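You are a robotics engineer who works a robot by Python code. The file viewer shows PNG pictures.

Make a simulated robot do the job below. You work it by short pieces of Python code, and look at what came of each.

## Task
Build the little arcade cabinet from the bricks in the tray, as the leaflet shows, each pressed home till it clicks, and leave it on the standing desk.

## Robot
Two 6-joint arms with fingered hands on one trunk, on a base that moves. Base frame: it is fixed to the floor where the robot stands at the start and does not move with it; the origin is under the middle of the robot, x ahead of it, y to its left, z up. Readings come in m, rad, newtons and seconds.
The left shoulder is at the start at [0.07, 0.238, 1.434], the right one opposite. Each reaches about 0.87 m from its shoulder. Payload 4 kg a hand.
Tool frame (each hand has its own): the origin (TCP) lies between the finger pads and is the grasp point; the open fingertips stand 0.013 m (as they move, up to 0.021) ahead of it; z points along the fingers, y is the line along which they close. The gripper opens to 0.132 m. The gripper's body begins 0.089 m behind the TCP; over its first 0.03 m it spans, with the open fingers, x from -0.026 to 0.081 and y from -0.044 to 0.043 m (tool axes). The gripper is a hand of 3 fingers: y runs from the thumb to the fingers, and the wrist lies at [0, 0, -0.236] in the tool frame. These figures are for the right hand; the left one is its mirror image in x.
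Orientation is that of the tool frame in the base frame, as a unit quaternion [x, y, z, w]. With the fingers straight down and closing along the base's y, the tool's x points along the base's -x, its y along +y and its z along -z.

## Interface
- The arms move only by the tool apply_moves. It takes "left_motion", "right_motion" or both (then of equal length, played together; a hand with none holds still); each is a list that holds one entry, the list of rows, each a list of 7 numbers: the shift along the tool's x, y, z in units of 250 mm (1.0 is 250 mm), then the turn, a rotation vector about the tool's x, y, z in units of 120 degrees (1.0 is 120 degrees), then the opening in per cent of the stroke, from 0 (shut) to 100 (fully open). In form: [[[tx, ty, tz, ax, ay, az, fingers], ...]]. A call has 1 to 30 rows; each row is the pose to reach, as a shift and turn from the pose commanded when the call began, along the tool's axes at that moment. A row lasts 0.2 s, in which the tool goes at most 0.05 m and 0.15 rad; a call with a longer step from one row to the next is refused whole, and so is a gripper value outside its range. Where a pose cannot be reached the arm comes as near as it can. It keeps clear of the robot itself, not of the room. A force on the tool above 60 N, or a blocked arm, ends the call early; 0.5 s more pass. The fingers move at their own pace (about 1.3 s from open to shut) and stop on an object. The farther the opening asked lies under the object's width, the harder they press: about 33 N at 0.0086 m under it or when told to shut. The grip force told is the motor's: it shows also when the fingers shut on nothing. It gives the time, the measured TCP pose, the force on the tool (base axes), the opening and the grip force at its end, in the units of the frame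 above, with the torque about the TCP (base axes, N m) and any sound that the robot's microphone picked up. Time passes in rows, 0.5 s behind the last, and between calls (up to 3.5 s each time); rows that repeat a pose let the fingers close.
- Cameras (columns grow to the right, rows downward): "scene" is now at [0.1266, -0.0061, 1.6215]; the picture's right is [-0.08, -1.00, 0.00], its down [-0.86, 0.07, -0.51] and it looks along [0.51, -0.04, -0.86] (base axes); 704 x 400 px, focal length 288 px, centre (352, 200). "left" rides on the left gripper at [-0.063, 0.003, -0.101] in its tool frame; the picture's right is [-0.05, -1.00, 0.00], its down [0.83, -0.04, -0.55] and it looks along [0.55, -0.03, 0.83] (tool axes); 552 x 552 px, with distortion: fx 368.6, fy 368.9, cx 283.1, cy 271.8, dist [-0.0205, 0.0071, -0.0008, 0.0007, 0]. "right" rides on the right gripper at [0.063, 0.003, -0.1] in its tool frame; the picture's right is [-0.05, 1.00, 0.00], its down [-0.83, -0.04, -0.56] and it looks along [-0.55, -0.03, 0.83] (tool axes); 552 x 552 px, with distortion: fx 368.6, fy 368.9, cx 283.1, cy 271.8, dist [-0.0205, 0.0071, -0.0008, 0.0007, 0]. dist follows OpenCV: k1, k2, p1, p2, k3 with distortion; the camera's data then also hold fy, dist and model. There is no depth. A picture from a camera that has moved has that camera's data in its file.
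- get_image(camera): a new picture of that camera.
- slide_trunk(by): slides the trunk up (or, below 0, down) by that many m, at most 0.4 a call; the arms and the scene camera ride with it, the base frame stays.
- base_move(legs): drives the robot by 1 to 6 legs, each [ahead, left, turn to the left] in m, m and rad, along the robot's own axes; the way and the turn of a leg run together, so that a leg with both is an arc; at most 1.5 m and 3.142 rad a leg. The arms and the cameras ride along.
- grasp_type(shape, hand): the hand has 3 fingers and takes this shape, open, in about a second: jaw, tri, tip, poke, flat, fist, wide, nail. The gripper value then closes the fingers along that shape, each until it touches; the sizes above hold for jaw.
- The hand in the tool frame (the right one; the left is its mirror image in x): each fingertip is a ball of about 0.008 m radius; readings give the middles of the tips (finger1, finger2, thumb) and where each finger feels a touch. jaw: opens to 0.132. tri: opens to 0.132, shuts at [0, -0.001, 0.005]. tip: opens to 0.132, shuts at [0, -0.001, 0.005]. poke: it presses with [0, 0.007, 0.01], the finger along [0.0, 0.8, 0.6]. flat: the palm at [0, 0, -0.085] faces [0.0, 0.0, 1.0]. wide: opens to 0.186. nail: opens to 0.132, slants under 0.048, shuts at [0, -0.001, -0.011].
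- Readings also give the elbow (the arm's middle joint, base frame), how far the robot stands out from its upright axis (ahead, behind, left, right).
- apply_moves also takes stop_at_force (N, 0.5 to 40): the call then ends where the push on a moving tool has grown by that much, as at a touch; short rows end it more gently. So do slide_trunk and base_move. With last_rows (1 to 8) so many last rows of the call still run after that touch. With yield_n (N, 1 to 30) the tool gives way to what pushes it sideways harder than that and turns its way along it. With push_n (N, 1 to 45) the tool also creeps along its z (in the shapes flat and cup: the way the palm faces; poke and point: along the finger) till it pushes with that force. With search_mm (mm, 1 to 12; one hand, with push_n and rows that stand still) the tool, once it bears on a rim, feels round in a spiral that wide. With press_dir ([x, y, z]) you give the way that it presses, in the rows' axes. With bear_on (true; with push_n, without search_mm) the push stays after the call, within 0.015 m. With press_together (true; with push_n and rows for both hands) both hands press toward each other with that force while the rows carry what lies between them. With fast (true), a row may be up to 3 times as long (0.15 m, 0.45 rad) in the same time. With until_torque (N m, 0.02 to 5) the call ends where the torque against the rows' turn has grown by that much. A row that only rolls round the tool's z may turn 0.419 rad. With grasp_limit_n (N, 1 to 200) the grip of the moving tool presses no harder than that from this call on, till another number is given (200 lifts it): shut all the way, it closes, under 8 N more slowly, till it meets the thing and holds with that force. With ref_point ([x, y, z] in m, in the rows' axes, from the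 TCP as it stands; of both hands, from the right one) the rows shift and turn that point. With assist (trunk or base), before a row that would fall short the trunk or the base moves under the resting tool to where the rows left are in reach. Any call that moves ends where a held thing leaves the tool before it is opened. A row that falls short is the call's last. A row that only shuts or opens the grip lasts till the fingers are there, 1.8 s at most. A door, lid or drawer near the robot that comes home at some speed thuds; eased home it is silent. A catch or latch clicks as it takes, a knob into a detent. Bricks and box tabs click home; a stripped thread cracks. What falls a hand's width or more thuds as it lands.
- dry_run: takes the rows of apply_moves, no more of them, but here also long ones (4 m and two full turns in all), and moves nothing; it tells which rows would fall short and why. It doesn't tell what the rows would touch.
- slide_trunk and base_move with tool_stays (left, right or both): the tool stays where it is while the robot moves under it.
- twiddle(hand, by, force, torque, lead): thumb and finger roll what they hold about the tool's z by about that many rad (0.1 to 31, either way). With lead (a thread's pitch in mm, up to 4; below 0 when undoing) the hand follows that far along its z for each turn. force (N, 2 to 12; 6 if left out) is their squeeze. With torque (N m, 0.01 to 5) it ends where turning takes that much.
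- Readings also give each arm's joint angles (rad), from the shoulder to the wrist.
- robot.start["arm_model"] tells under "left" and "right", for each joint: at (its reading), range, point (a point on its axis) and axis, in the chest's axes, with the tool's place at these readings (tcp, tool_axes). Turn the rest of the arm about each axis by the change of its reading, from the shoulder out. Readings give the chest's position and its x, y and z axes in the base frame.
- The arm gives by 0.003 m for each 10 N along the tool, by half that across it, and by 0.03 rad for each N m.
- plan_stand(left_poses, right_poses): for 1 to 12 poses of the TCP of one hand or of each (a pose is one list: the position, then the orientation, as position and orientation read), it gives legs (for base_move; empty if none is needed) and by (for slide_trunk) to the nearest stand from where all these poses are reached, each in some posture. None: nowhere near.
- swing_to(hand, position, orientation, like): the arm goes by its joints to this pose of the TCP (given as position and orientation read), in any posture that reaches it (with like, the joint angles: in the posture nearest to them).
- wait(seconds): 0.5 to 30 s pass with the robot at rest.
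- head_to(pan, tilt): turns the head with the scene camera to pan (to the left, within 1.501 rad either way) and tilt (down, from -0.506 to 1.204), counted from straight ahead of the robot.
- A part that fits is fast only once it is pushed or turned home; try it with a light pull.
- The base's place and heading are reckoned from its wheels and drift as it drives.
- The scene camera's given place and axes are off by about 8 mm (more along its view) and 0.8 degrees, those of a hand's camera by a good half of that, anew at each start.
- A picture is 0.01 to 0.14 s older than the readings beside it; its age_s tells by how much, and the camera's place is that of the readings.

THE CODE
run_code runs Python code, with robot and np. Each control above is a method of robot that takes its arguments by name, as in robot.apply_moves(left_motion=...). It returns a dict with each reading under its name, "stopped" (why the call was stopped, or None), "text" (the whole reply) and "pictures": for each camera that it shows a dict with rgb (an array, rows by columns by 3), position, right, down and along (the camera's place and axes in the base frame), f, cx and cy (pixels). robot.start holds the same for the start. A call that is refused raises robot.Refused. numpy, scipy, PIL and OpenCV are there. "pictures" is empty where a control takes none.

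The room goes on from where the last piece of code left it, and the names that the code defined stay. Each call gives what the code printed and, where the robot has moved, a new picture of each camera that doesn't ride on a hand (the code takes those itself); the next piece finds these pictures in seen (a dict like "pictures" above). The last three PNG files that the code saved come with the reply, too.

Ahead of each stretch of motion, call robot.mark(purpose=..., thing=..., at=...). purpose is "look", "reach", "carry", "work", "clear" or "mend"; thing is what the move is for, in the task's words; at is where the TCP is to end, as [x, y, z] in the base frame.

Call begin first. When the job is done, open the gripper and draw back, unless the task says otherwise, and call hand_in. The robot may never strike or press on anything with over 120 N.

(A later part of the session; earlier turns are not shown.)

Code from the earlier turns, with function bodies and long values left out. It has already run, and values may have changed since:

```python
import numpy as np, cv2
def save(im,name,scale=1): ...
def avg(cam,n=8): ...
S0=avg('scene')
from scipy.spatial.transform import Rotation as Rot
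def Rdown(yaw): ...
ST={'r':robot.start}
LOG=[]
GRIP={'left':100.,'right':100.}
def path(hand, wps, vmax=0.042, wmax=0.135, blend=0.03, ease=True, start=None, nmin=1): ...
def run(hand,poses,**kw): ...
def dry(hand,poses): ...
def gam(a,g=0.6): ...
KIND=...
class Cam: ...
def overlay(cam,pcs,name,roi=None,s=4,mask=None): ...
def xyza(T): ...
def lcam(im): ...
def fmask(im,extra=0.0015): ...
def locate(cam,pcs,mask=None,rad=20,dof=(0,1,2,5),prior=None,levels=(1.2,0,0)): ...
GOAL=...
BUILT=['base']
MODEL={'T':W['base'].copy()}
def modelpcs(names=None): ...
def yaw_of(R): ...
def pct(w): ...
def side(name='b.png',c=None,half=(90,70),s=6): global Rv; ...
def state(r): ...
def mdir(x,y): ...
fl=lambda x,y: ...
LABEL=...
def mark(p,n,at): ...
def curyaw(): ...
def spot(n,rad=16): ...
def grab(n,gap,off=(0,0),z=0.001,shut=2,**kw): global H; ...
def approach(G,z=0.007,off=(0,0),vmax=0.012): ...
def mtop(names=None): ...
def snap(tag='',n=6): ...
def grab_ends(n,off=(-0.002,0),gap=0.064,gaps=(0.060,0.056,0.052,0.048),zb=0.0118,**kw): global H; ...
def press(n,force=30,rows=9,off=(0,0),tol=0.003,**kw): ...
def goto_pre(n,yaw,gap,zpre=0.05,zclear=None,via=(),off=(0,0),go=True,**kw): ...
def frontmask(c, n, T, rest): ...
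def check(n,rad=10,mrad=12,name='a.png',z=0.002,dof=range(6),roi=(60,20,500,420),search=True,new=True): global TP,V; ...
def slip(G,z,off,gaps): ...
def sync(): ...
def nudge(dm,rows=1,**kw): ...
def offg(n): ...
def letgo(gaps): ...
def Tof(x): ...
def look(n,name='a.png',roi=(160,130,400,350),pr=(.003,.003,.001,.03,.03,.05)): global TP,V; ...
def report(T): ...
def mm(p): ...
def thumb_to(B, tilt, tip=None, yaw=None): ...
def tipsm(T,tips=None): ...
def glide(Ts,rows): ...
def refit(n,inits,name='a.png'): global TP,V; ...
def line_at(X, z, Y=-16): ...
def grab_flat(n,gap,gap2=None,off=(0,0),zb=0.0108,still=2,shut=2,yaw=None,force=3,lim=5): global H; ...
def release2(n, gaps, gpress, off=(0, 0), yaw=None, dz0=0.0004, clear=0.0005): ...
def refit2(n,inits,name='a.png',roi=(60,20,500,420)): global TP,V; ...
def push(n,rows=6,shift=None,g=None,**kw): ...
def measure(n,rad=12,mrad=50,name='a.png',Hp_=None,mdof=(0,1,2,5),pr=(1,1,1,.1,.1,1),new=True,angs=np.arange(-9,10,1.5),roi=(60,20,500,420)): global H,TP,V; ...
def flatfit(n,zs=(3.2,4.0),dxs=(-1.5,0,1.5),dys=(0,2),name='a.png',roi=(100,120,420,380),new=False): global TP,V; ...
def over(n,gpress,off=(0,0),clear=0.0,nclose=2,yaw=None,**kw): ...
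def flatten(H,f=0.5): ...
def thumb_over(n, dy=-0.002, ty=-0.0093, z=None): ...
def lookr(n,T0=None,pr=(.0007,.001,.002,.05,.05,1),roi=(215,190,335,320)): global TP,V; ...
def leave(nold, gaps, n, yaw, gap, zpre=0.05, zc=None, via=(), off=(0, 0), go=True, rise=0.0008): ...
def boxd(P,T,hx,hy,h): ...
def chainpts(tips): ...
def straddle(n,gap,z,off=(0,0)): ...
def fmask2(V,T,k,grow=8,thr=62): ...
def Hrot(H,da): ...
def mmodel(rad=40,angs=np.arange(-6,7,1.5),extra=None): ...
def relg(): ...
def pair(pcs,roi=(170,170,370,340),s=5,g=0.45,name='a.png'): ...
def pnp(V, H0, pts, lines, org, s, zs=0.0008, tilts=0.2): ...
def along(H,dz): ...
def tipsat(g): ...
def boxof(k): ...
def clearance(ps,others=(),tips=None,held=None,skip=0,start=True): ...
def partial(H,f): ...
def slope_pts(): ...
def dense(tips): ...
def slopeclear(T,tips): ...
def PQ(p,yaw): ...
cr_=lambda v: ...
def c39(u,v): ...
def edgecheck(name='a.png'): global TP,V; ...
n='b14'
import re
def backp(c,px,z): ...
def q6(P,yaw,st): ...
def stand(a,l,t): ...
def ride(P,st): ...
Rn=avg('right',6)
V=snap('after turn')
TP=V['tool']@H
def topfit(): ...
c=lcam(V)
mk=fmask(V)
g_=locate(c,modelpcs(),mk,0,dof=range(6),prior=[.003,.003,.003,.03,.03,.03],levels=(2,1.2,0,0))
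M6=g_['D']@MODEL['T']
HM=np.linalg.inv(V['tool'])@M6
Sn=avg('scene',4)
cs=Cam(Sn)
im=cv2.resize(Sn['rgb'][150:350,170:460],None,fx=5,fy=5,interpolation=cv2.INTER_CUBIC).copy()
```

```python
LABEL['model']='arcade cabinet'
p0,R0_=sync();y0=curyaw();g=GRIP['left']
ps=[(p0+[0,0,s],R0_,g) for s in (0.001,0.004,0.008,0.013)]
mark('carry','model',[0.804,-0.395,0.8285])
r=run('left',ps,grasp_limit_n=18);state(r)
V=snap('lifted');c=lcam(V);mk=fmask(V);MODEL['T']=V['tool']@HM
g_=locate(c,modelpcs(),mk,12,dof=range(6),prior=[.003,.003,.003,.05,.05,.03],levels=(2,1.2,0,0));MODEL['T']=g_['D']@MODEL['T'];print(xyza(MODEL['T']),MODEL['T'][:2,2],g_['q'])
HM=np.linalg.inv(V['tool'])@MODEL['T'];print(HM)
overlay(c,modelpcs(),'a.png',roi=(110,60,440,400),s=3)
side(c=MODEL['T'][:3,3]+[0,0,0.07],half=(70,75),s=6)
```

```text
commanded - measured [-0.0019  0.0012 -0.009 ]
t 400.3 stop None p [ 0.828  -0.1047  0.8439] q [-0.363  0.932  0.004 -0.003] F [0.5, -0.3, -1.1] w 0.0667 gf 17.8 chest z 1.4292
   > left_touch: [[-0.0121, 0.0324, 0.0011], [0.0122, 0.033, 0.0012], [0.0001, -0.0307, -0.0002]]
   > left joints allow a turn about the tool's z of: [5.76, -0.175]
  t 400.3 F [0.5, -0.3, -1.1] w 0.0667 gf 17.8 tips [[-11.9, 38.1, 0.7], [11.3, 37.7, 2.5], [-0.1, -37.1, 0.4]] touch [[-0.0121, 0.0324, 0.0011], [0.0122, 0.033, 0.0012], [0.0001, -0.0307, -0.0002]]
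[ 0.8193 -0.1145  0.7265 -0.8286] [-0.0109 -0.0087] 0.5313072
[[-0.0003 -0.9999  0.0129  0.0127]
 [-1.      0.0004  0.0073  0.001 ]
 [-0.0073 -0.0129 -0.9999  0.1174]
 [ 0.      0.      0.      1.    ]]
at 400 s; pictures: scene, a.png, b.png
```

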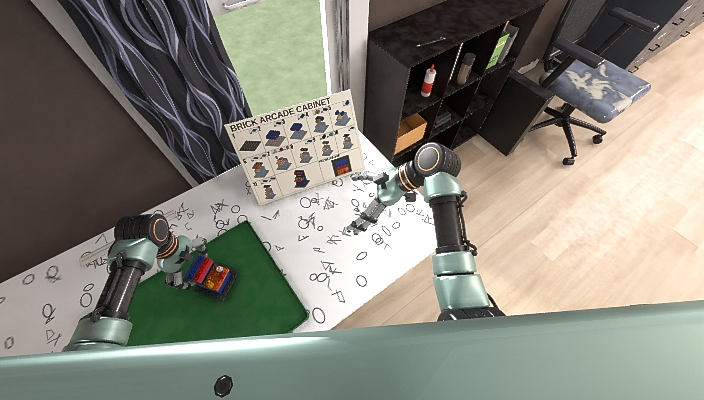

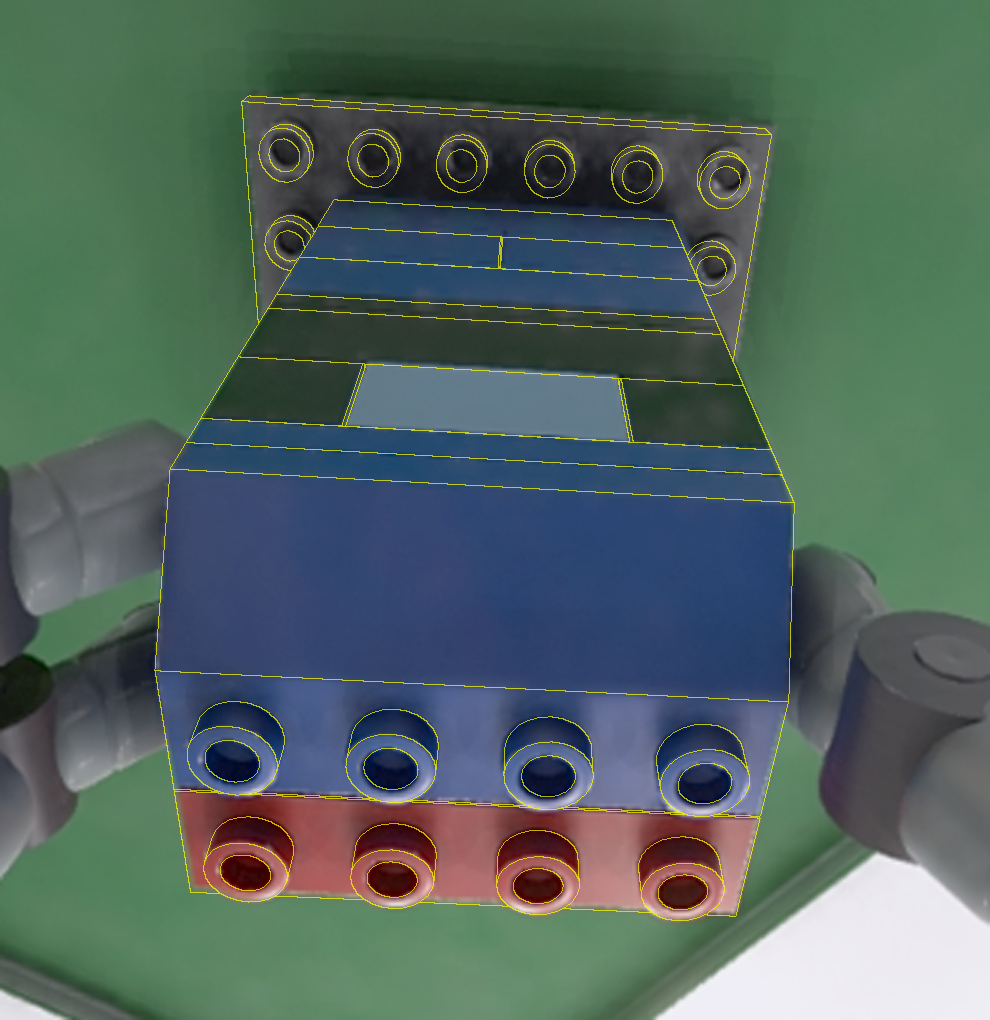

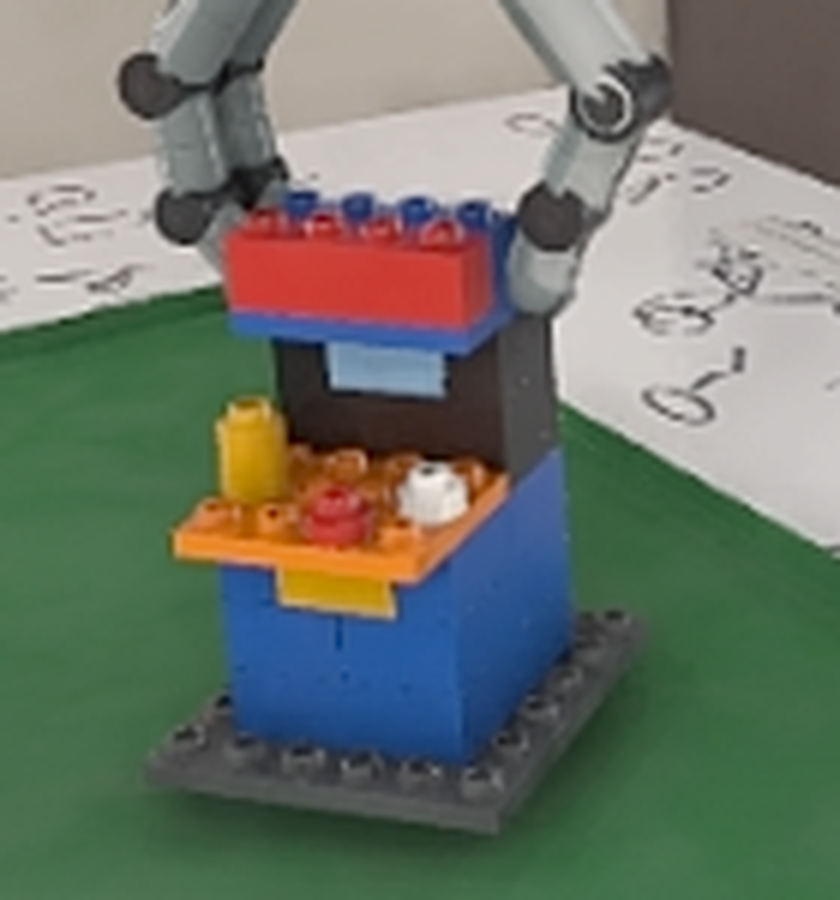

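```python
p0,R0_=sync();y0=curyaw();g=GRIP['left']
pe=np.array([0.803,-0.395,0.8375]);zt=0.870;d=pe-p0
wps=[(np.array([*(p0[:2]+d[:2]*0.15),zt-0.004]),Rdown(y0*0.88),g),(np.array([*(p0[:2]+d[:2]*0.5),zt]),Rdown(y0*0.48),g),(np.array([*(p0[:2]+d[:2]*0.96),zt-0.004]),Rdown(0.02),g),(pe,Rdown(0),g)]
ps=path('left',wps,blend=0.012,vmax=0.028)
t=dry('left',ps);print(len(ps),t)
for p,R,g_ in ps: print(np.round(p,4),round(yaw_of(R),3))
assert 'short' not in t
mark('carry','model',[0.803,-0.395,0.828]);r=run('left',ps);state(r)
V=snap('over desk');c=lcam(V);mk=fmask(V);MODEL['T']=V['tool']@HM
g_=locate(c,modelpcs(),mk,8,dof=range(6),prior=[.003,.003,.003,.05,.05,.03],levels=(2,1.2,0,0));MODEL['T']=g_['D']@MODEL['T'];print(xyza(MODEL['T']),MODEL['T'][:2,2],g_['q'])
HM=np.linalg.inv(V['tool'])@MODEL['T']
overlay(c,modelpcs(),'a.png',roi=(0,0,552,552),s=2)
Rn=avg('right',4);save(gam(Rn['rgb'],0.8)[::-1,::-1].copy(),'b.png',2)
```

```text
13 left hand would fall short: row 11, 12, 13 (row 11: the arm would meet the robot's body; short by 0.024 m and 0.07 rad; no clear posture reaches the last pose from here; it does with the base 0.0 m ahead and -0.1 to the left; it does with the tool turned by [-0.262, 0.0, 0.0] rad about the base axes; with assist the robot looks for a place from which the rows are in reach)
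left fingertips at the last pose, as now bent (base frame): [[0.814, -0.356, 0.837], [0.79, -0.356, 0.836], [0.802, -0.43, 0.838]]
[ 0.8288 -0.1183  0.8495] 0.719
[ 0.8269 -0.1379  0.8596] 0.679
[ 0.8245 -0.1639  0.8665] 0.613
[ 0.822  -0.1913  0.8676] 0.532
[ 0.8194 -0.2187  0.8687] 0.452
[ 0.8169 -0.2461  0.8697] 0.371
[ 0.8143 -0.2736  0.8693] 0.299
[ 0.8117 -0.301   0.8685] 0.229
[ 0.8092 -0.3285  0.8677] 0.16
[ 0.8066 -0.3559  0.8668] 0.09
[ 0.8043 -0.3815  0.8632] 0.02
[ 0.8033 -0.3913  0.8466] 0.006
[ 0.803  -0.395   0.8375] 0.0
Traceback (most recent call last):
  File "code275", line 7, in <module>
    assert 'short' not in t
           ^^^^^^^^^^^^^^^^
AssertionError
at 400 s; pictures: scene
```

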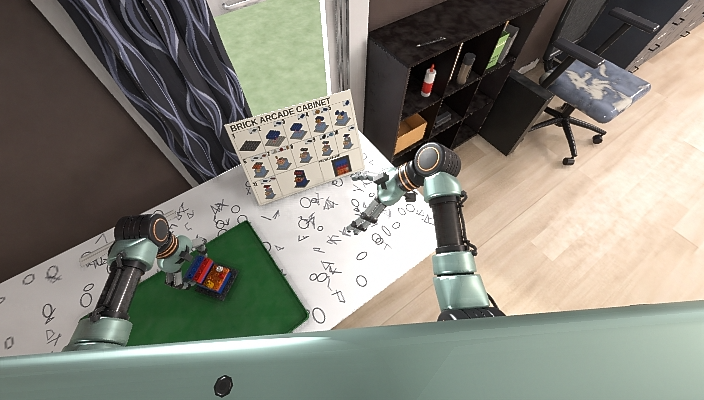

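```python
def cpath(pe,ye=0.0,zt=0.870):
    p0,R0_=sync();y0=curyaw();g=GRIP['left'];d=pe-p0;dy=ye-y0
    wps=[(np.array([*(p0[:2]+d[:2]*0.15),zt-0.004]),Rdown(y0+dy*0.12),g),(np.array([*(p0[:2]+d[:2]*0.5),zt]),Rdown(y0+dy*0.52),g),(np.array([*(p0[:2]+d[:2]*0.96),zt-0.004]),Rdown(y0+dy*0.97),g),(pe,Rdown(ye),g)]
    return path('left',wps,blend=0.012,vmax=0.028)
for xy in ((0.84,-0.37),(0.87,-0.37),(0.90,-0.365),(0.88,-0.385),(0.90,-0.385)):
    ps=cpath(np.array([*xy,0.826]),0.14);print(xy,dry('left',ps).split('\n')[0][:230])
st0=[*ST['r']['robot x, y, heading'],ST['r']['chest position'][2]]
for P in ([0.8066,-0.3559,0.8668],[0.8043,-0.3815,0.8632],[0.88,-0.37,0.83],[0.88,-0.37,0.88]): print(P,q6(np.array(P),0,st0))
```

```text
(0.84, -0.37) every row is in reach
(0.87, -0.37) every row is in reach
(0.9, -0.365) every row is in reach
(0.88, -0.385) every row is in reach
(0.9, -0.385) every row is in reach
[0.8066, -0.3559, 0.8668] (array([ 0.2 , -0.16,  0.  ,  1.39, -0.16, -1.59, -0.35]), np.float64(0.0), 'q6 for yaw:', np.float64(2.048), np.float64(-4.236))
[0.8043, -0.3815, 0.8632] (array([ 0.23, -0.21,  0.  ,  1.32, -0.21, -1.56, -0.33]), np.float64(0.0), 'q6 for yaw:', np.float64(2.071), np.float64(-4.212))
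[0.88, -0.37, 0.83] (array([ 0.49, -0.09,  0.  ,  0.86, -0.08, -1.35, -0.32]), np.float64(0.0), 'q6 for yaw:', np.float64(2.076), np.float64(-4.207))
[0.88, -0.37, 0.88] (array([ 0.45, -0.1 ,  0.  ,  1.09, -0.09, -1.54, -0.34]), np.float64(0.0), 'q6 for yaw:', np.float64(2.063), np.float64(-4.22))
at 400 s; pictures: scene
```

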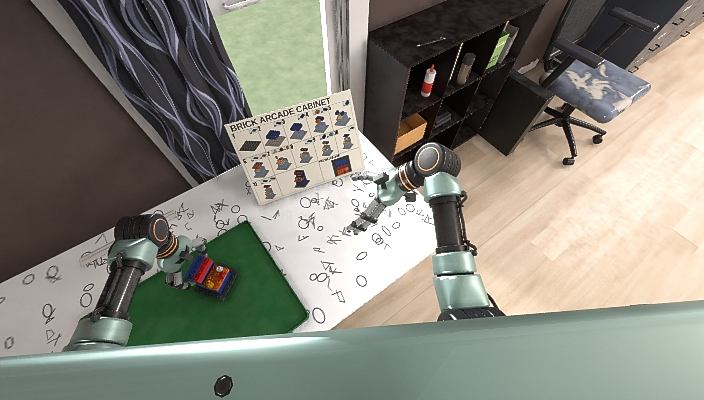

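```python
pe=np.array([0.865,-0.380,0.8375]);ps=cpath(pe,0.14)
t=dry('left',ps+[(pe-[0,0,0.013],Rdown(0.14),GRIP['left']),(pe+[0,0,0.03],Rdown(0.14),60)]);print(len(ps),t)
assert 'short' not in t
mark('carry','model',[0.865,-0.380,0.828]);r=run('left',ps);state(r)
V=snap('over desk');c=lcam(V);mk=fmask(V);MODEL['T']=V['tool']@HM
g_=locate(c,modelpcs(),mk,8,dof=range(6),prior=[.003,.003,.003,.05,.05,.03],levels=(2,1.2,0,0));MODEL['T']=g_['D']@MODEL['T'];print(xyza(MODEL['T']),MODEL['T'][:2,2],g_['q'])
HM=np.linalg.inv(V['tool'])@MODEL['T']
overlay(c,modelpcs(),'a.png',roi=(0,0,552,552),s=2)
Rn=avg('right',4);save(gam(Rn['rgb'],0.8)[::-1,::-1].copy(),'b.png',2)
```

```text
13 every row is in reach
left fingertips at the last pose, as now bent (base frame): [[0.87, -0.34, 0.867], [0.846, -0.343, 0.866], [0.869, -0.415, 0.868]]
t 404.0 stop None p [ 0.8632 -0.3808  0.8358] q [-0.071  0.997 -0.001  0.001] F [-0.7, 0.0, -1.0] w 0.0666 gf 17.9 chest z 1.4289
   > left_touch: [[-0.0121, 0.0331, 0.0011], [0.0123, 0.0327, 0.0005], [0.0001, -0.0292, 0.0003]]
   > left joints allow a turn about the tool's z of: [5.236, -0.698]
  t 404.0 F [-0.7, 0.0, -1.0] w 0.0666 gf 17.9 tips [[-11.9, 38.1, 0.7], [11.3, 37.7, 2.5], [-0.1, -37.1, 0.4]] touch [[-0.0121, 0.0331, 0.0011], [0.0123, 0.0327, 0.0005], [0.0001, -0.0292, 0.0003]]
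[ 0.8538 -0.3819  0.7199 -1.4233] [-0.0366  0.0109] 0.51567906
at 404 s; pictures: scene, a.png, b.png
```

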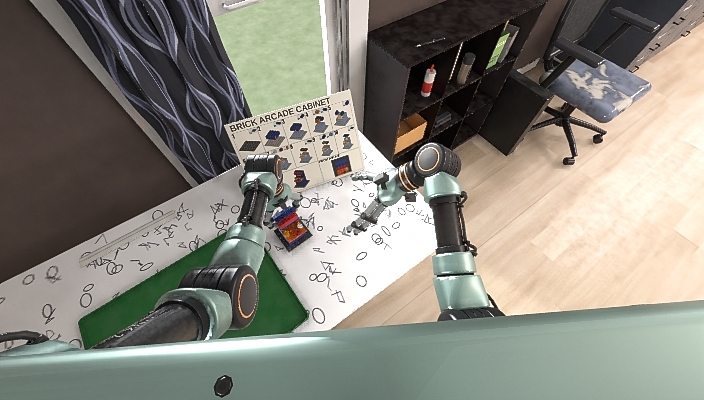

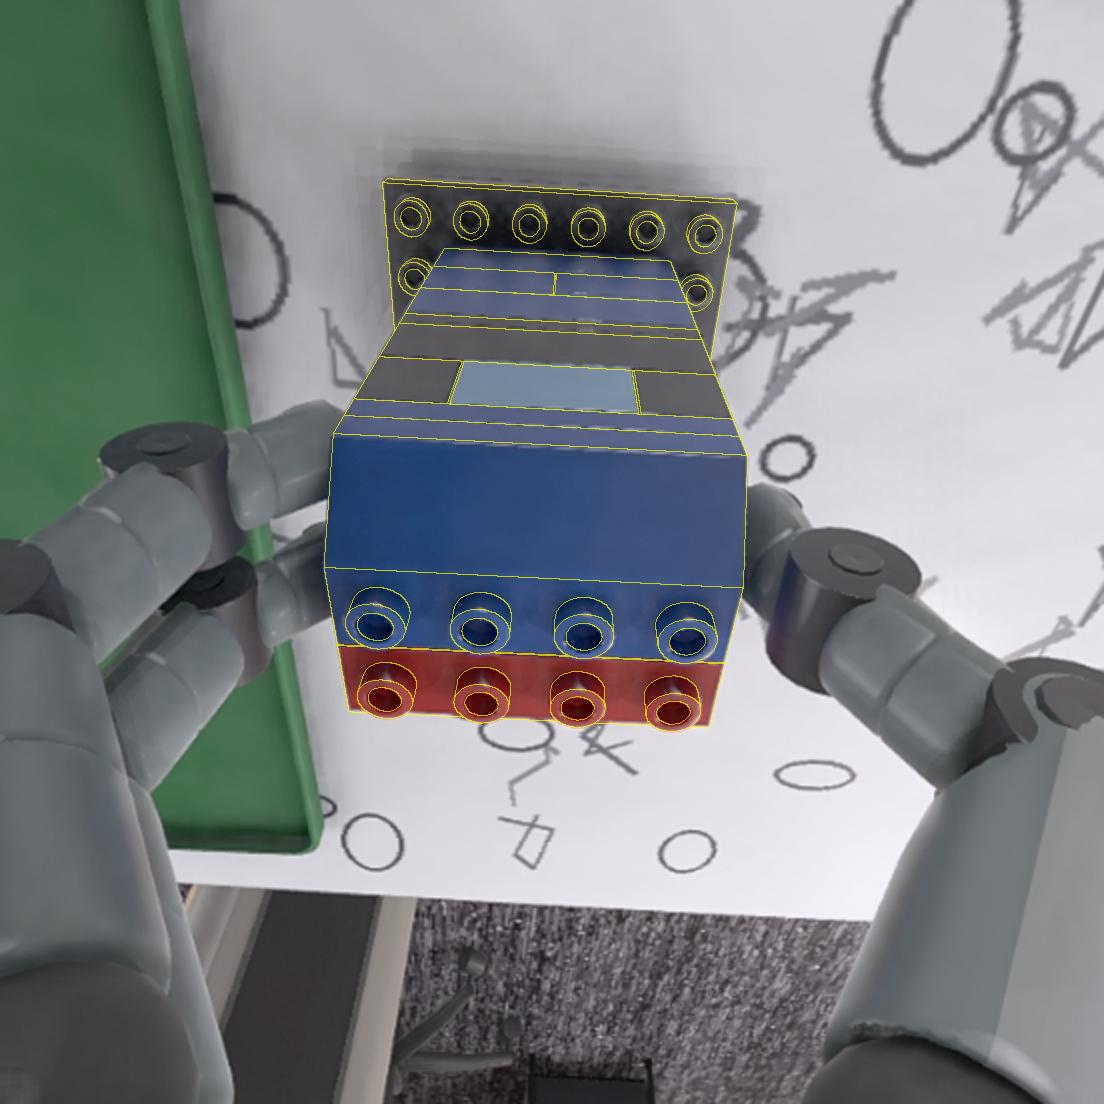

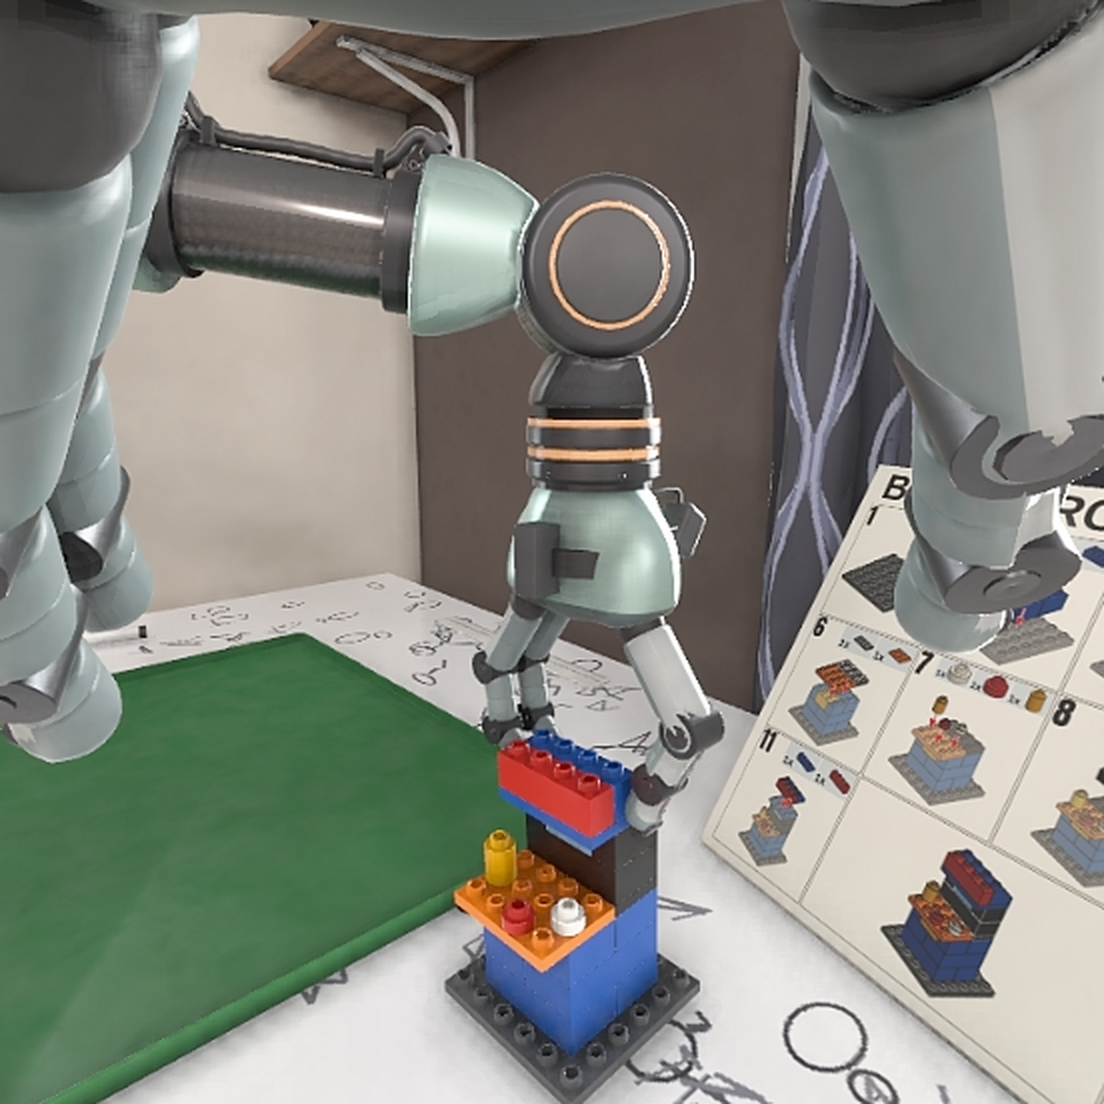

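```python
p0,R0_=sync();g=GRIP['left']
zc=MODEL['T'][:3,2];zt_=np.array([-0.009,0.0,1.0]);zt_/=np.linalg.norm(zt_)
Rc=Rot.from_rotvec(np.cross(zc,zt_)).as_matrix();R1=Rc@R0_
Rh=Rot.from_rotvec(np.cross(zc,zt_)*0.5).as_matrix()@R0_
ps=[(p0-[0,0,0.002],Rh,g)]+[(p0-[0,0,s],R1,g) for s in (0.004,0.0055,0.007,0.0082,0.0094,0.0106,0.0118,0.013)]
t=dry('left',ps);assert 'short' not in t,t
r=run('left',ps,stop_at_force=2.5);state(r)
V=snap('on desk');c=lcam(V);mk=fmask(V);MODEL['T']=V['tool']@HM
g_=locate(c,modelpcs(),mk,8,dof=range(6),prior=[.003,.003,.003,.05,.05,.03],levels=(2,1.2,0,0));MODEL['T']=g_['D']@MODEL['T'];print(xyza(MODEL['T']),MODEL['T'][:2,2],g_['q'])
side(c=MODEL['T'][:3,3]+[0,0,0.06],half=(95,110),s=4)
```

```text
t 406.4 stop stopped in row 9 (left hand): the force on the tool changed by as much as was asked; the commanded pose now lies on the row's line, as far along as the tool got p [ 0.8649 -0.3785  0.8286] q [-0.072  0.997  0.007 -0.011] F [-0.3, -0.5, -0.4] w 0.0666 gf 17.6 chest z 1.4289
   > left_touch: [[-0.0121, 0.0334, 0.0019], [0.0123, 0.0328, 0.0011], [0.0001, -0.03, 0.0002]]
   > left joints allow a turn about the tool's z of: [5.236, -0.698]
   > stopped in row 9 (left hand): the force on the tool changed by as much as was asked; the commanded pose now lies on the row's line, as far along as the tool got
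  t 406.4 F [-0.3, -0.5, -0.4] w 0.0666 gf 17.6 tips [[-11.9, 38.1, 0.7], [11.3, 37.7, 2.5], [-0.1, -37.1, 0.4]] touch [[-0.0121, 0.0334, 0.0019], [0.0123, 0.0328, 0.0011], [0.0001, -0.03, 0.0002]]
[ 0.8502 -0.3788  0.7113 -1.4228] [-0.007  -0.0007] 0.52189815
at 406 s; pictures: scene, b.png
```

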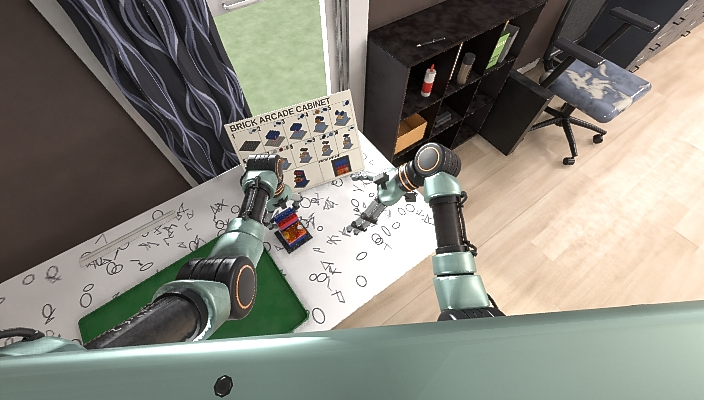

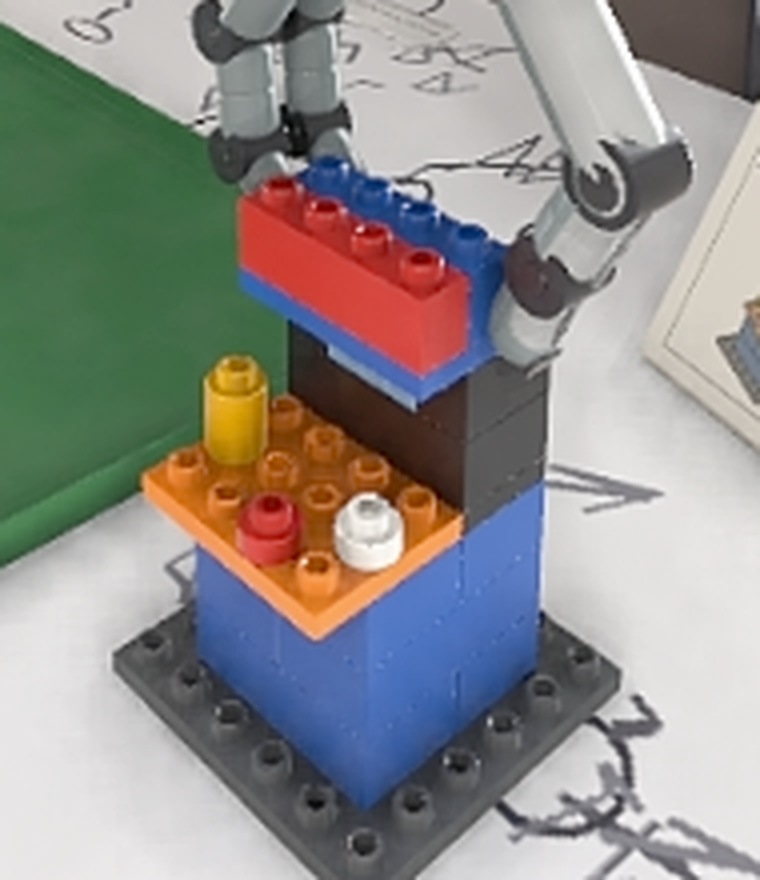

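```python
p0,R0_=sync();y0=curyaw()
ps=[(p0,R0_,pct(0.080)),(p0+[0,0,0.002],R0_,pct(0.095))]
pe=np.array([0.72,-0.20,0.98])
gk=GRIP['left'];GRIP['left']=pct(0.095)
ps+=path('left',[(p0+[0,0,0.062],Rdown(y0),pct(0.102)),(pe,Rdown(-0.2),pct(0.110))],start=ps[-1][:2],blend=0.012,vmax=0.036);GRIP['left']=gk
t=dry('left',ps);print(len(ps),t)
cl=clearance(ps,skip=1);print([(i,float(a),b) for i,a,b in cl])
assert 'short' not in t and min(a for i,a,b in cl)>5
mark('clear','model',pe);r=run('left',ps);state(r)
Rn=avg('right',6);save(gam(Rn['rgb'],0.8)[::-1,::-1].copy(),'a.png',2)
side(c=MODEL['T'][:3,3]+[0,0,0.06],half=(85,110),s=5)
```

```text
13 every row is in reach
left fingertips at the last pose, as now bent (base frame): [[0.74, -0.165, 0.978], [0.716, -0.16, 0.977], [0.713, -0.235, 0.979]]
[(1, 13.4, 'b14'), (2, 14.2, 'b14'), (3, 16.3, 'b14'), (4, 31.6, 'b14'), (5, 41.3, 'r14'), (6, 53.1, 'r14'), (7, 68.6, 'r14'), (8, 87.0, 'r14'), (9, 111.1, 'r14'), (10, 139.4, 'r14'), (11, 165.8, 'r14'), (12, 182.7, 'r14')]
t 410.6 stop None p [ 0.7227 -0.1996  0.9798] q [ 0.097  0.995 -0.001 -0.004] F [0.4, -0.1, 0.7] w 0.1095 gf 0.0 chest z 1.4288
   > left joints allow a turn about the tool's z of: [4.887, -0.873]
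  t 410.6 F [0.4, -0.1, 0.7] w 0.1095 gf 0.0 tips [[-12.1, 62.6, 5.2], [12.1, 63.0, 4.7], [0.0, -63.4, 4.4]] touch None
at 411 s; pictures: scene, a.png, b.png
```

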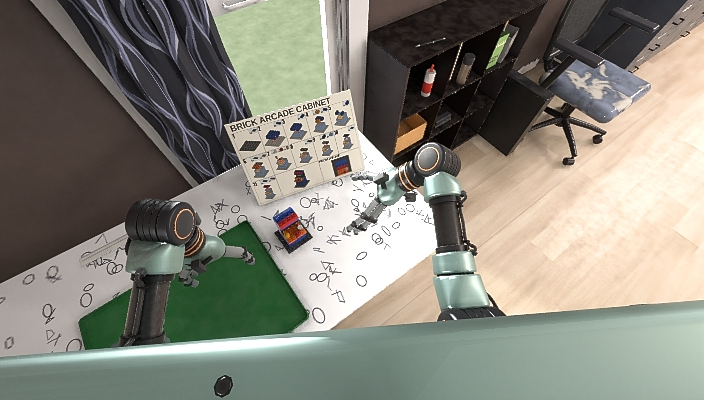

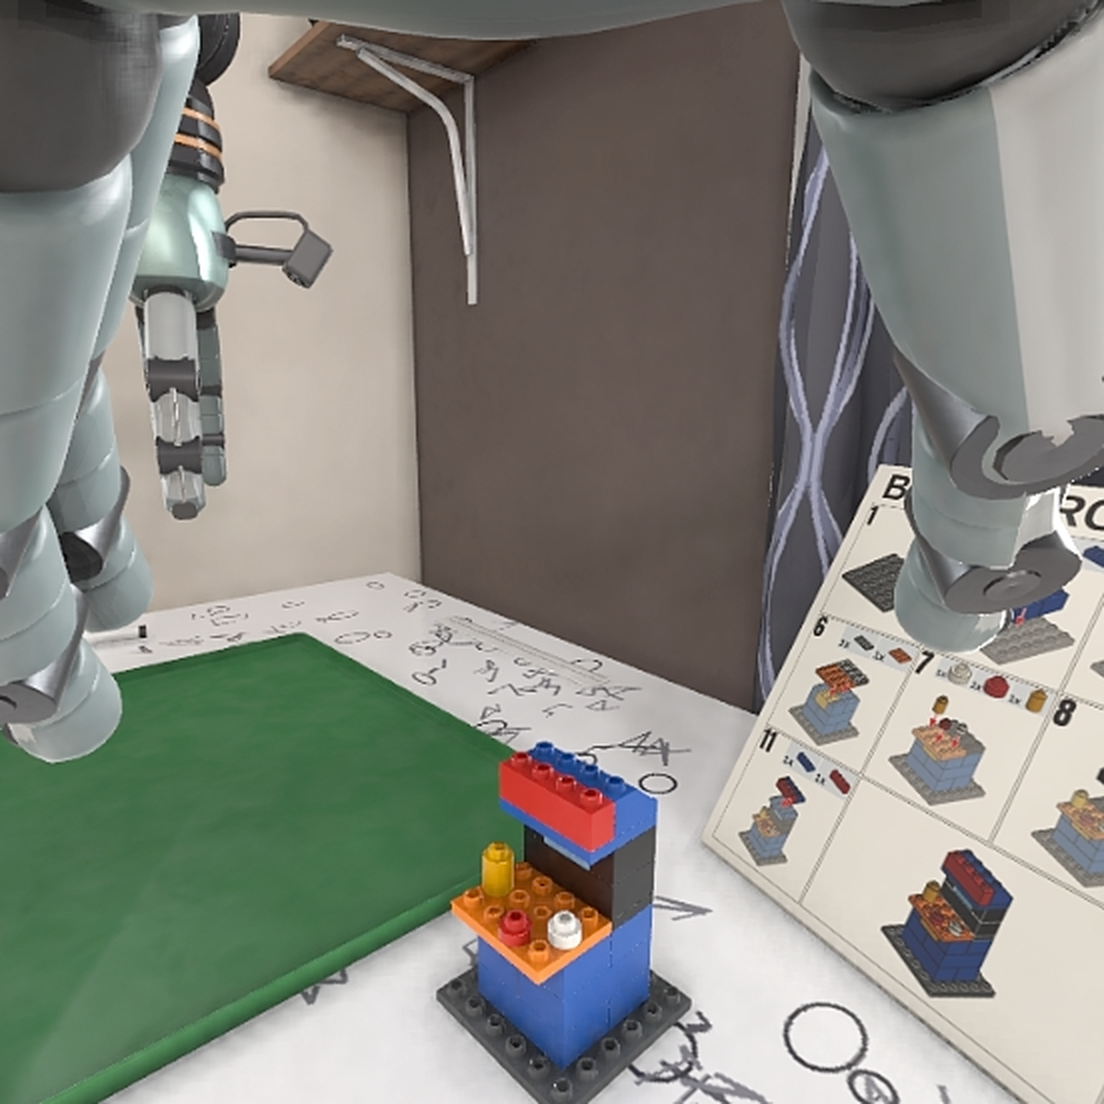

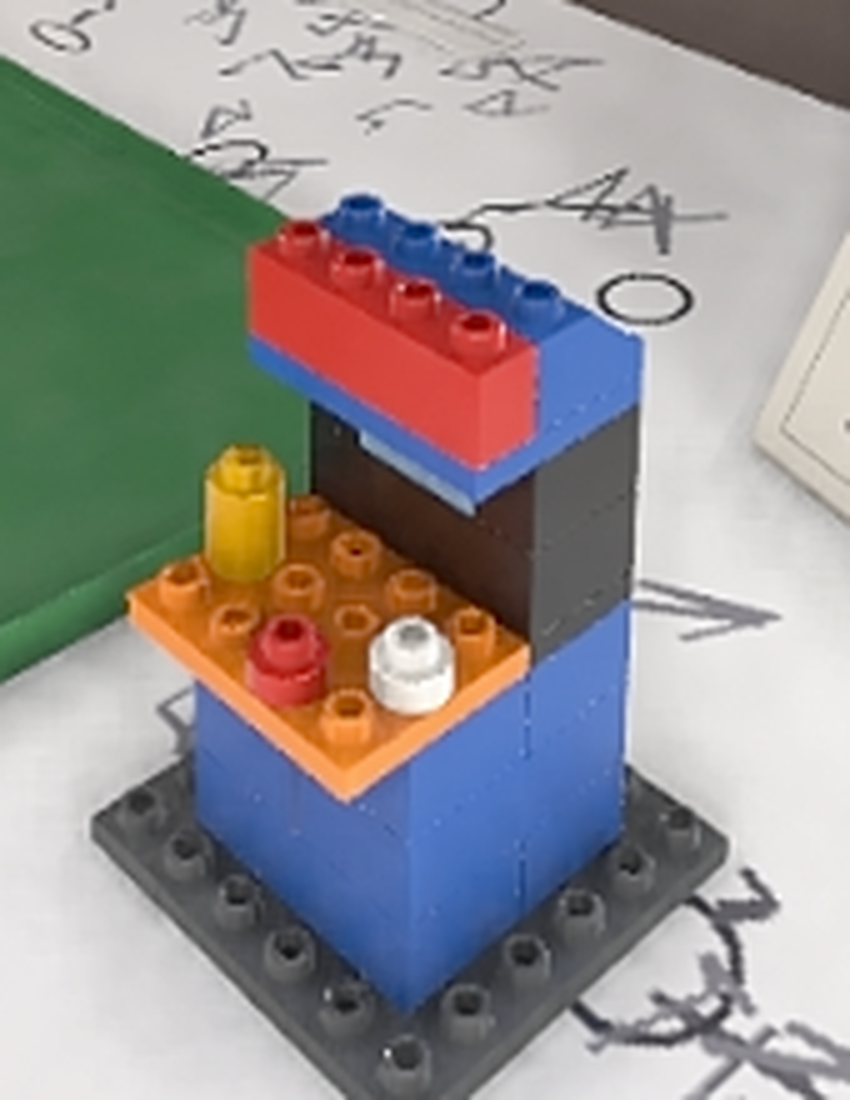

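```python
a=cv2.resize(gam(Rn['rgb'][::-1,::-1][410:510,425:515].copy(),0.8),None,fx=8,fy=8,interpolation=cv2.INTER_CUBIC)
b=cv2.resize(gam(Rn['rgb'][::-1,::-1][352:552,200:380].copy(),0.8),None,fx=4,fy=4,interpolation=cv2.INTER_CUBIC)
save(np.hstack([a,b]),'a.png')
Sn=avg('scene',4);cs=Cam(Sn);c0=Cam(S0)
pts=[backp(cs,px,z) for px,z in (((247,222),0.727),((309,316),0.727),((79,321),0.727),((258,205),0.712),((358,178),0.712))]
im=cv2.resize(S0['rgb'],None,fx=2,fy=2,interpolation=cv2.INTER_CUBIC).copy()
for q in c0.proj(np.array(pts)): cv2.circle(im,tuple(int(v) for v in (q+.5)*2),7,(255,0,0),2)
save(np.vstack([im,cv2.resize(Sn['rgb'],None,fx=2,fy=2,interpolation=cv2.INTER_CUBIC)]),'b.png')
print(len(BUILT),len(GOAL),sum('heard: click' in t for t in LOG),set(re.findall(r'heard: ([^\n]*)','\n'.join(LOG))))
print(max(np.linalg.norm(eval(m)) for m in re.findall(r'left_ft_force: ([^\n]*)','\n'.join(LOG))))
```

```text
21 21 20 {'click'}
35.788685362835
at 411 s; pictures: a.png, b.png
```

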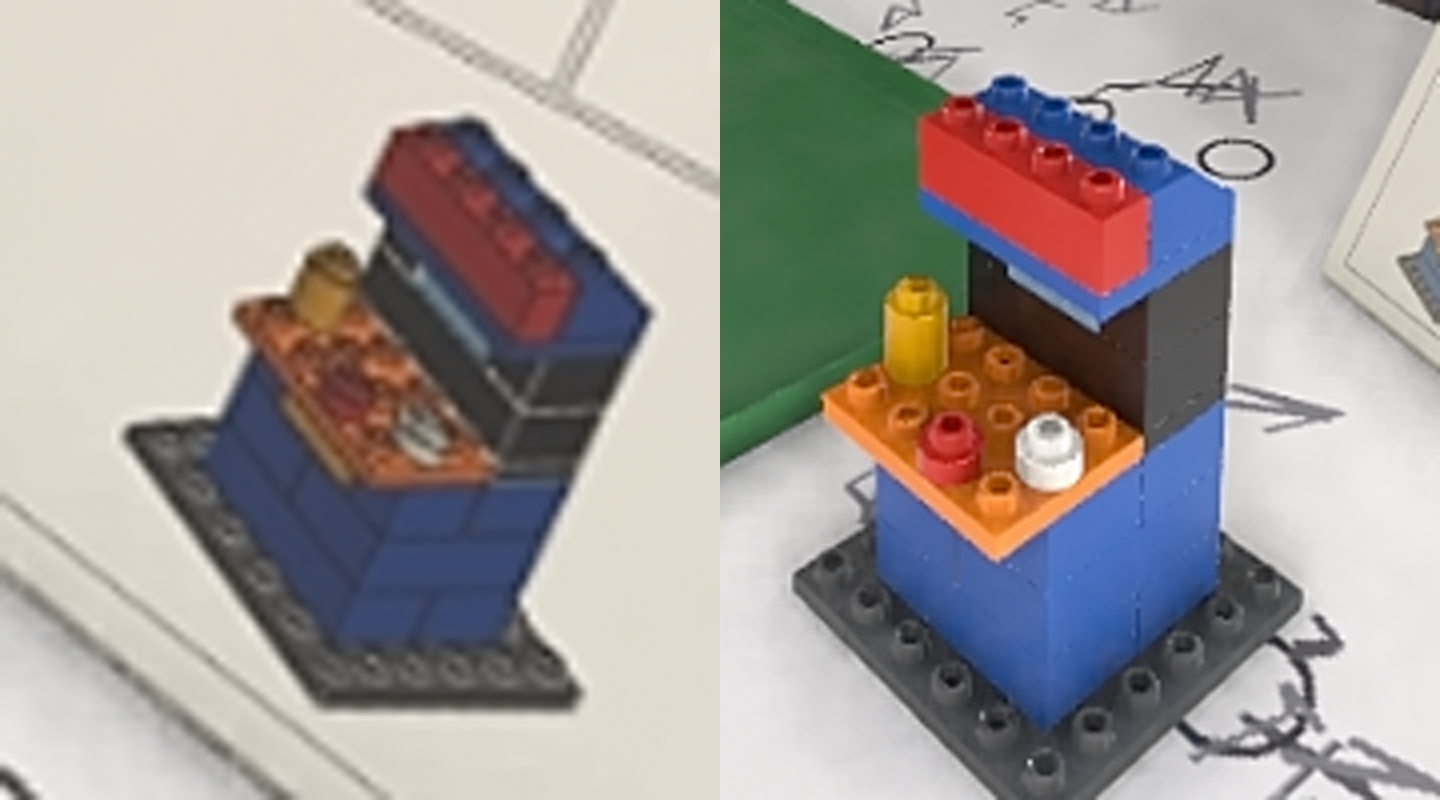

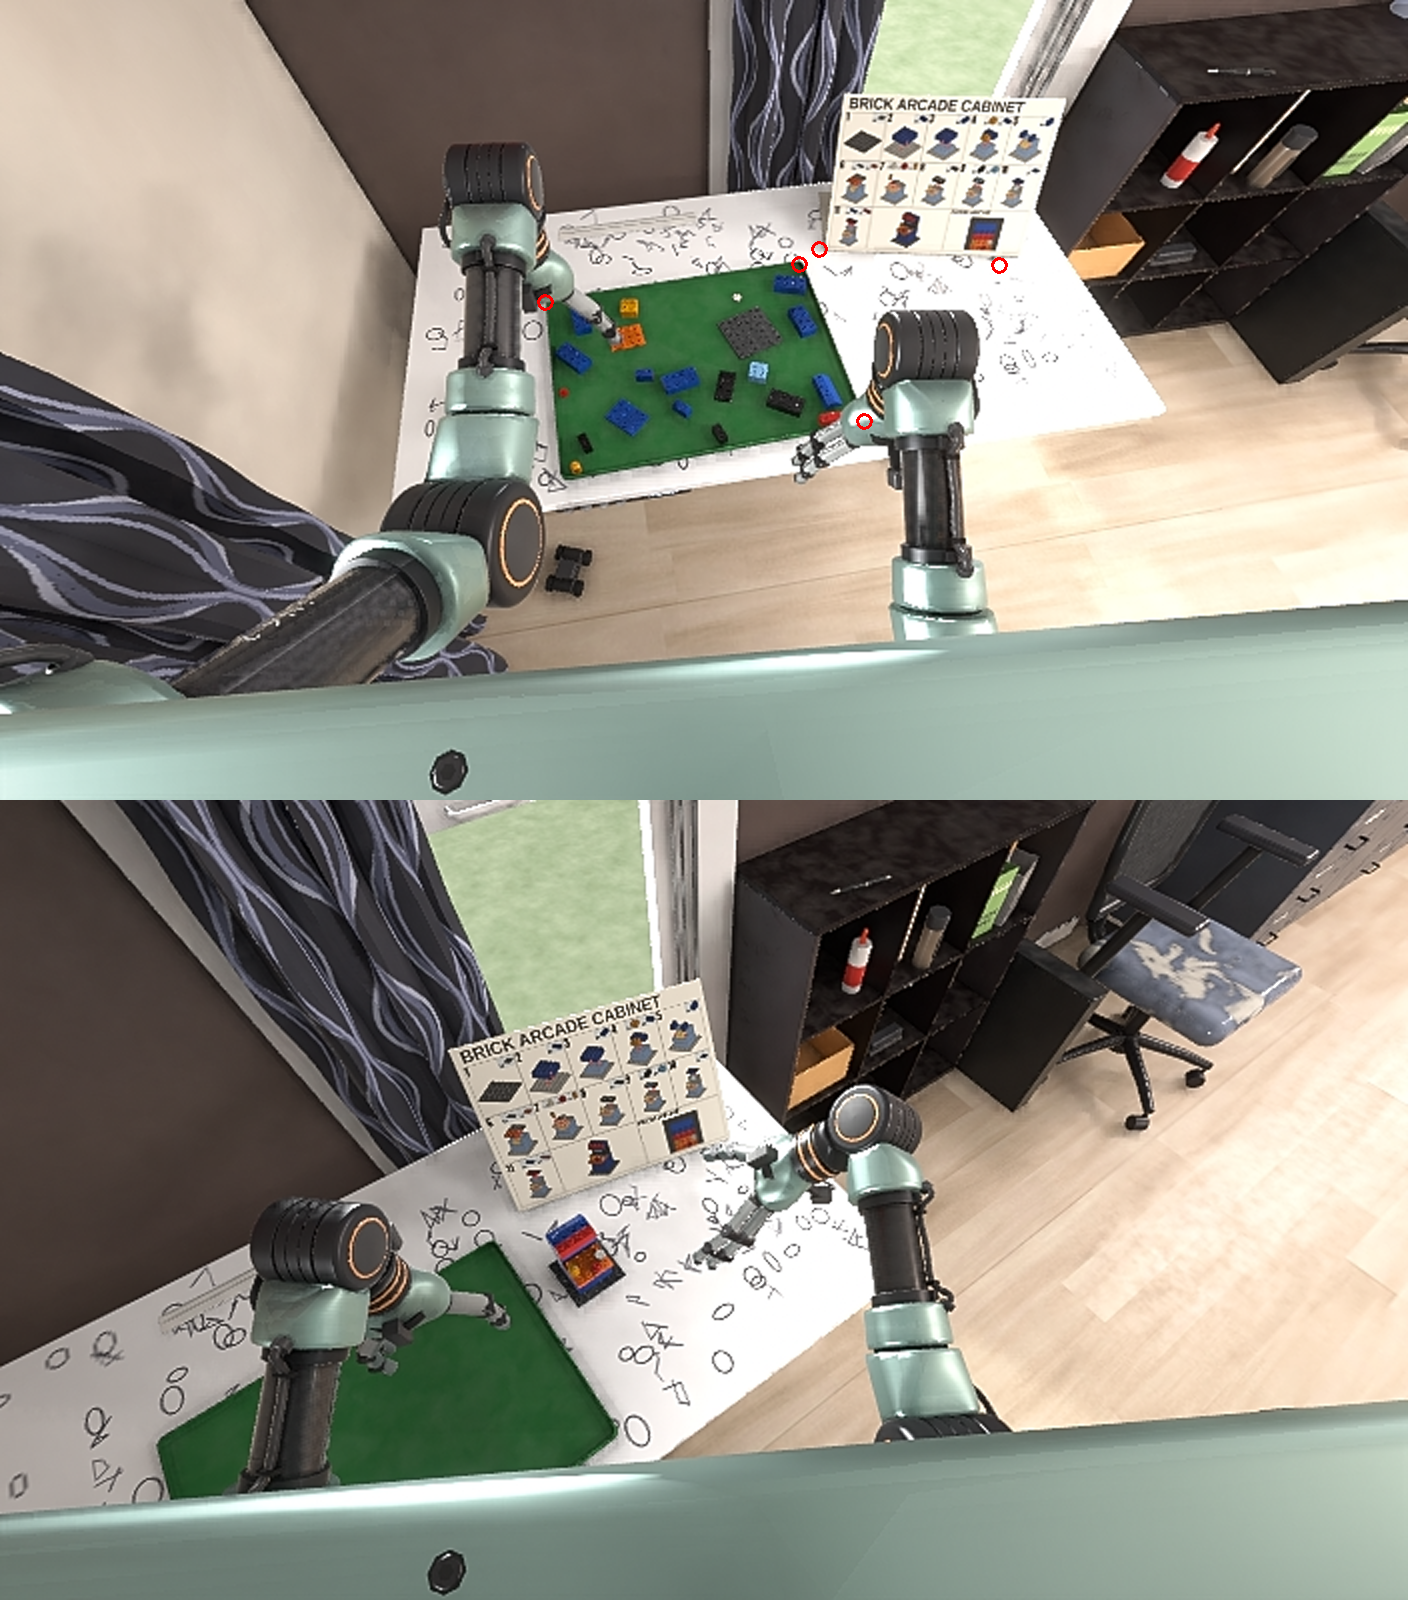

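Request:
hand_in()

```text
Handed in.
```

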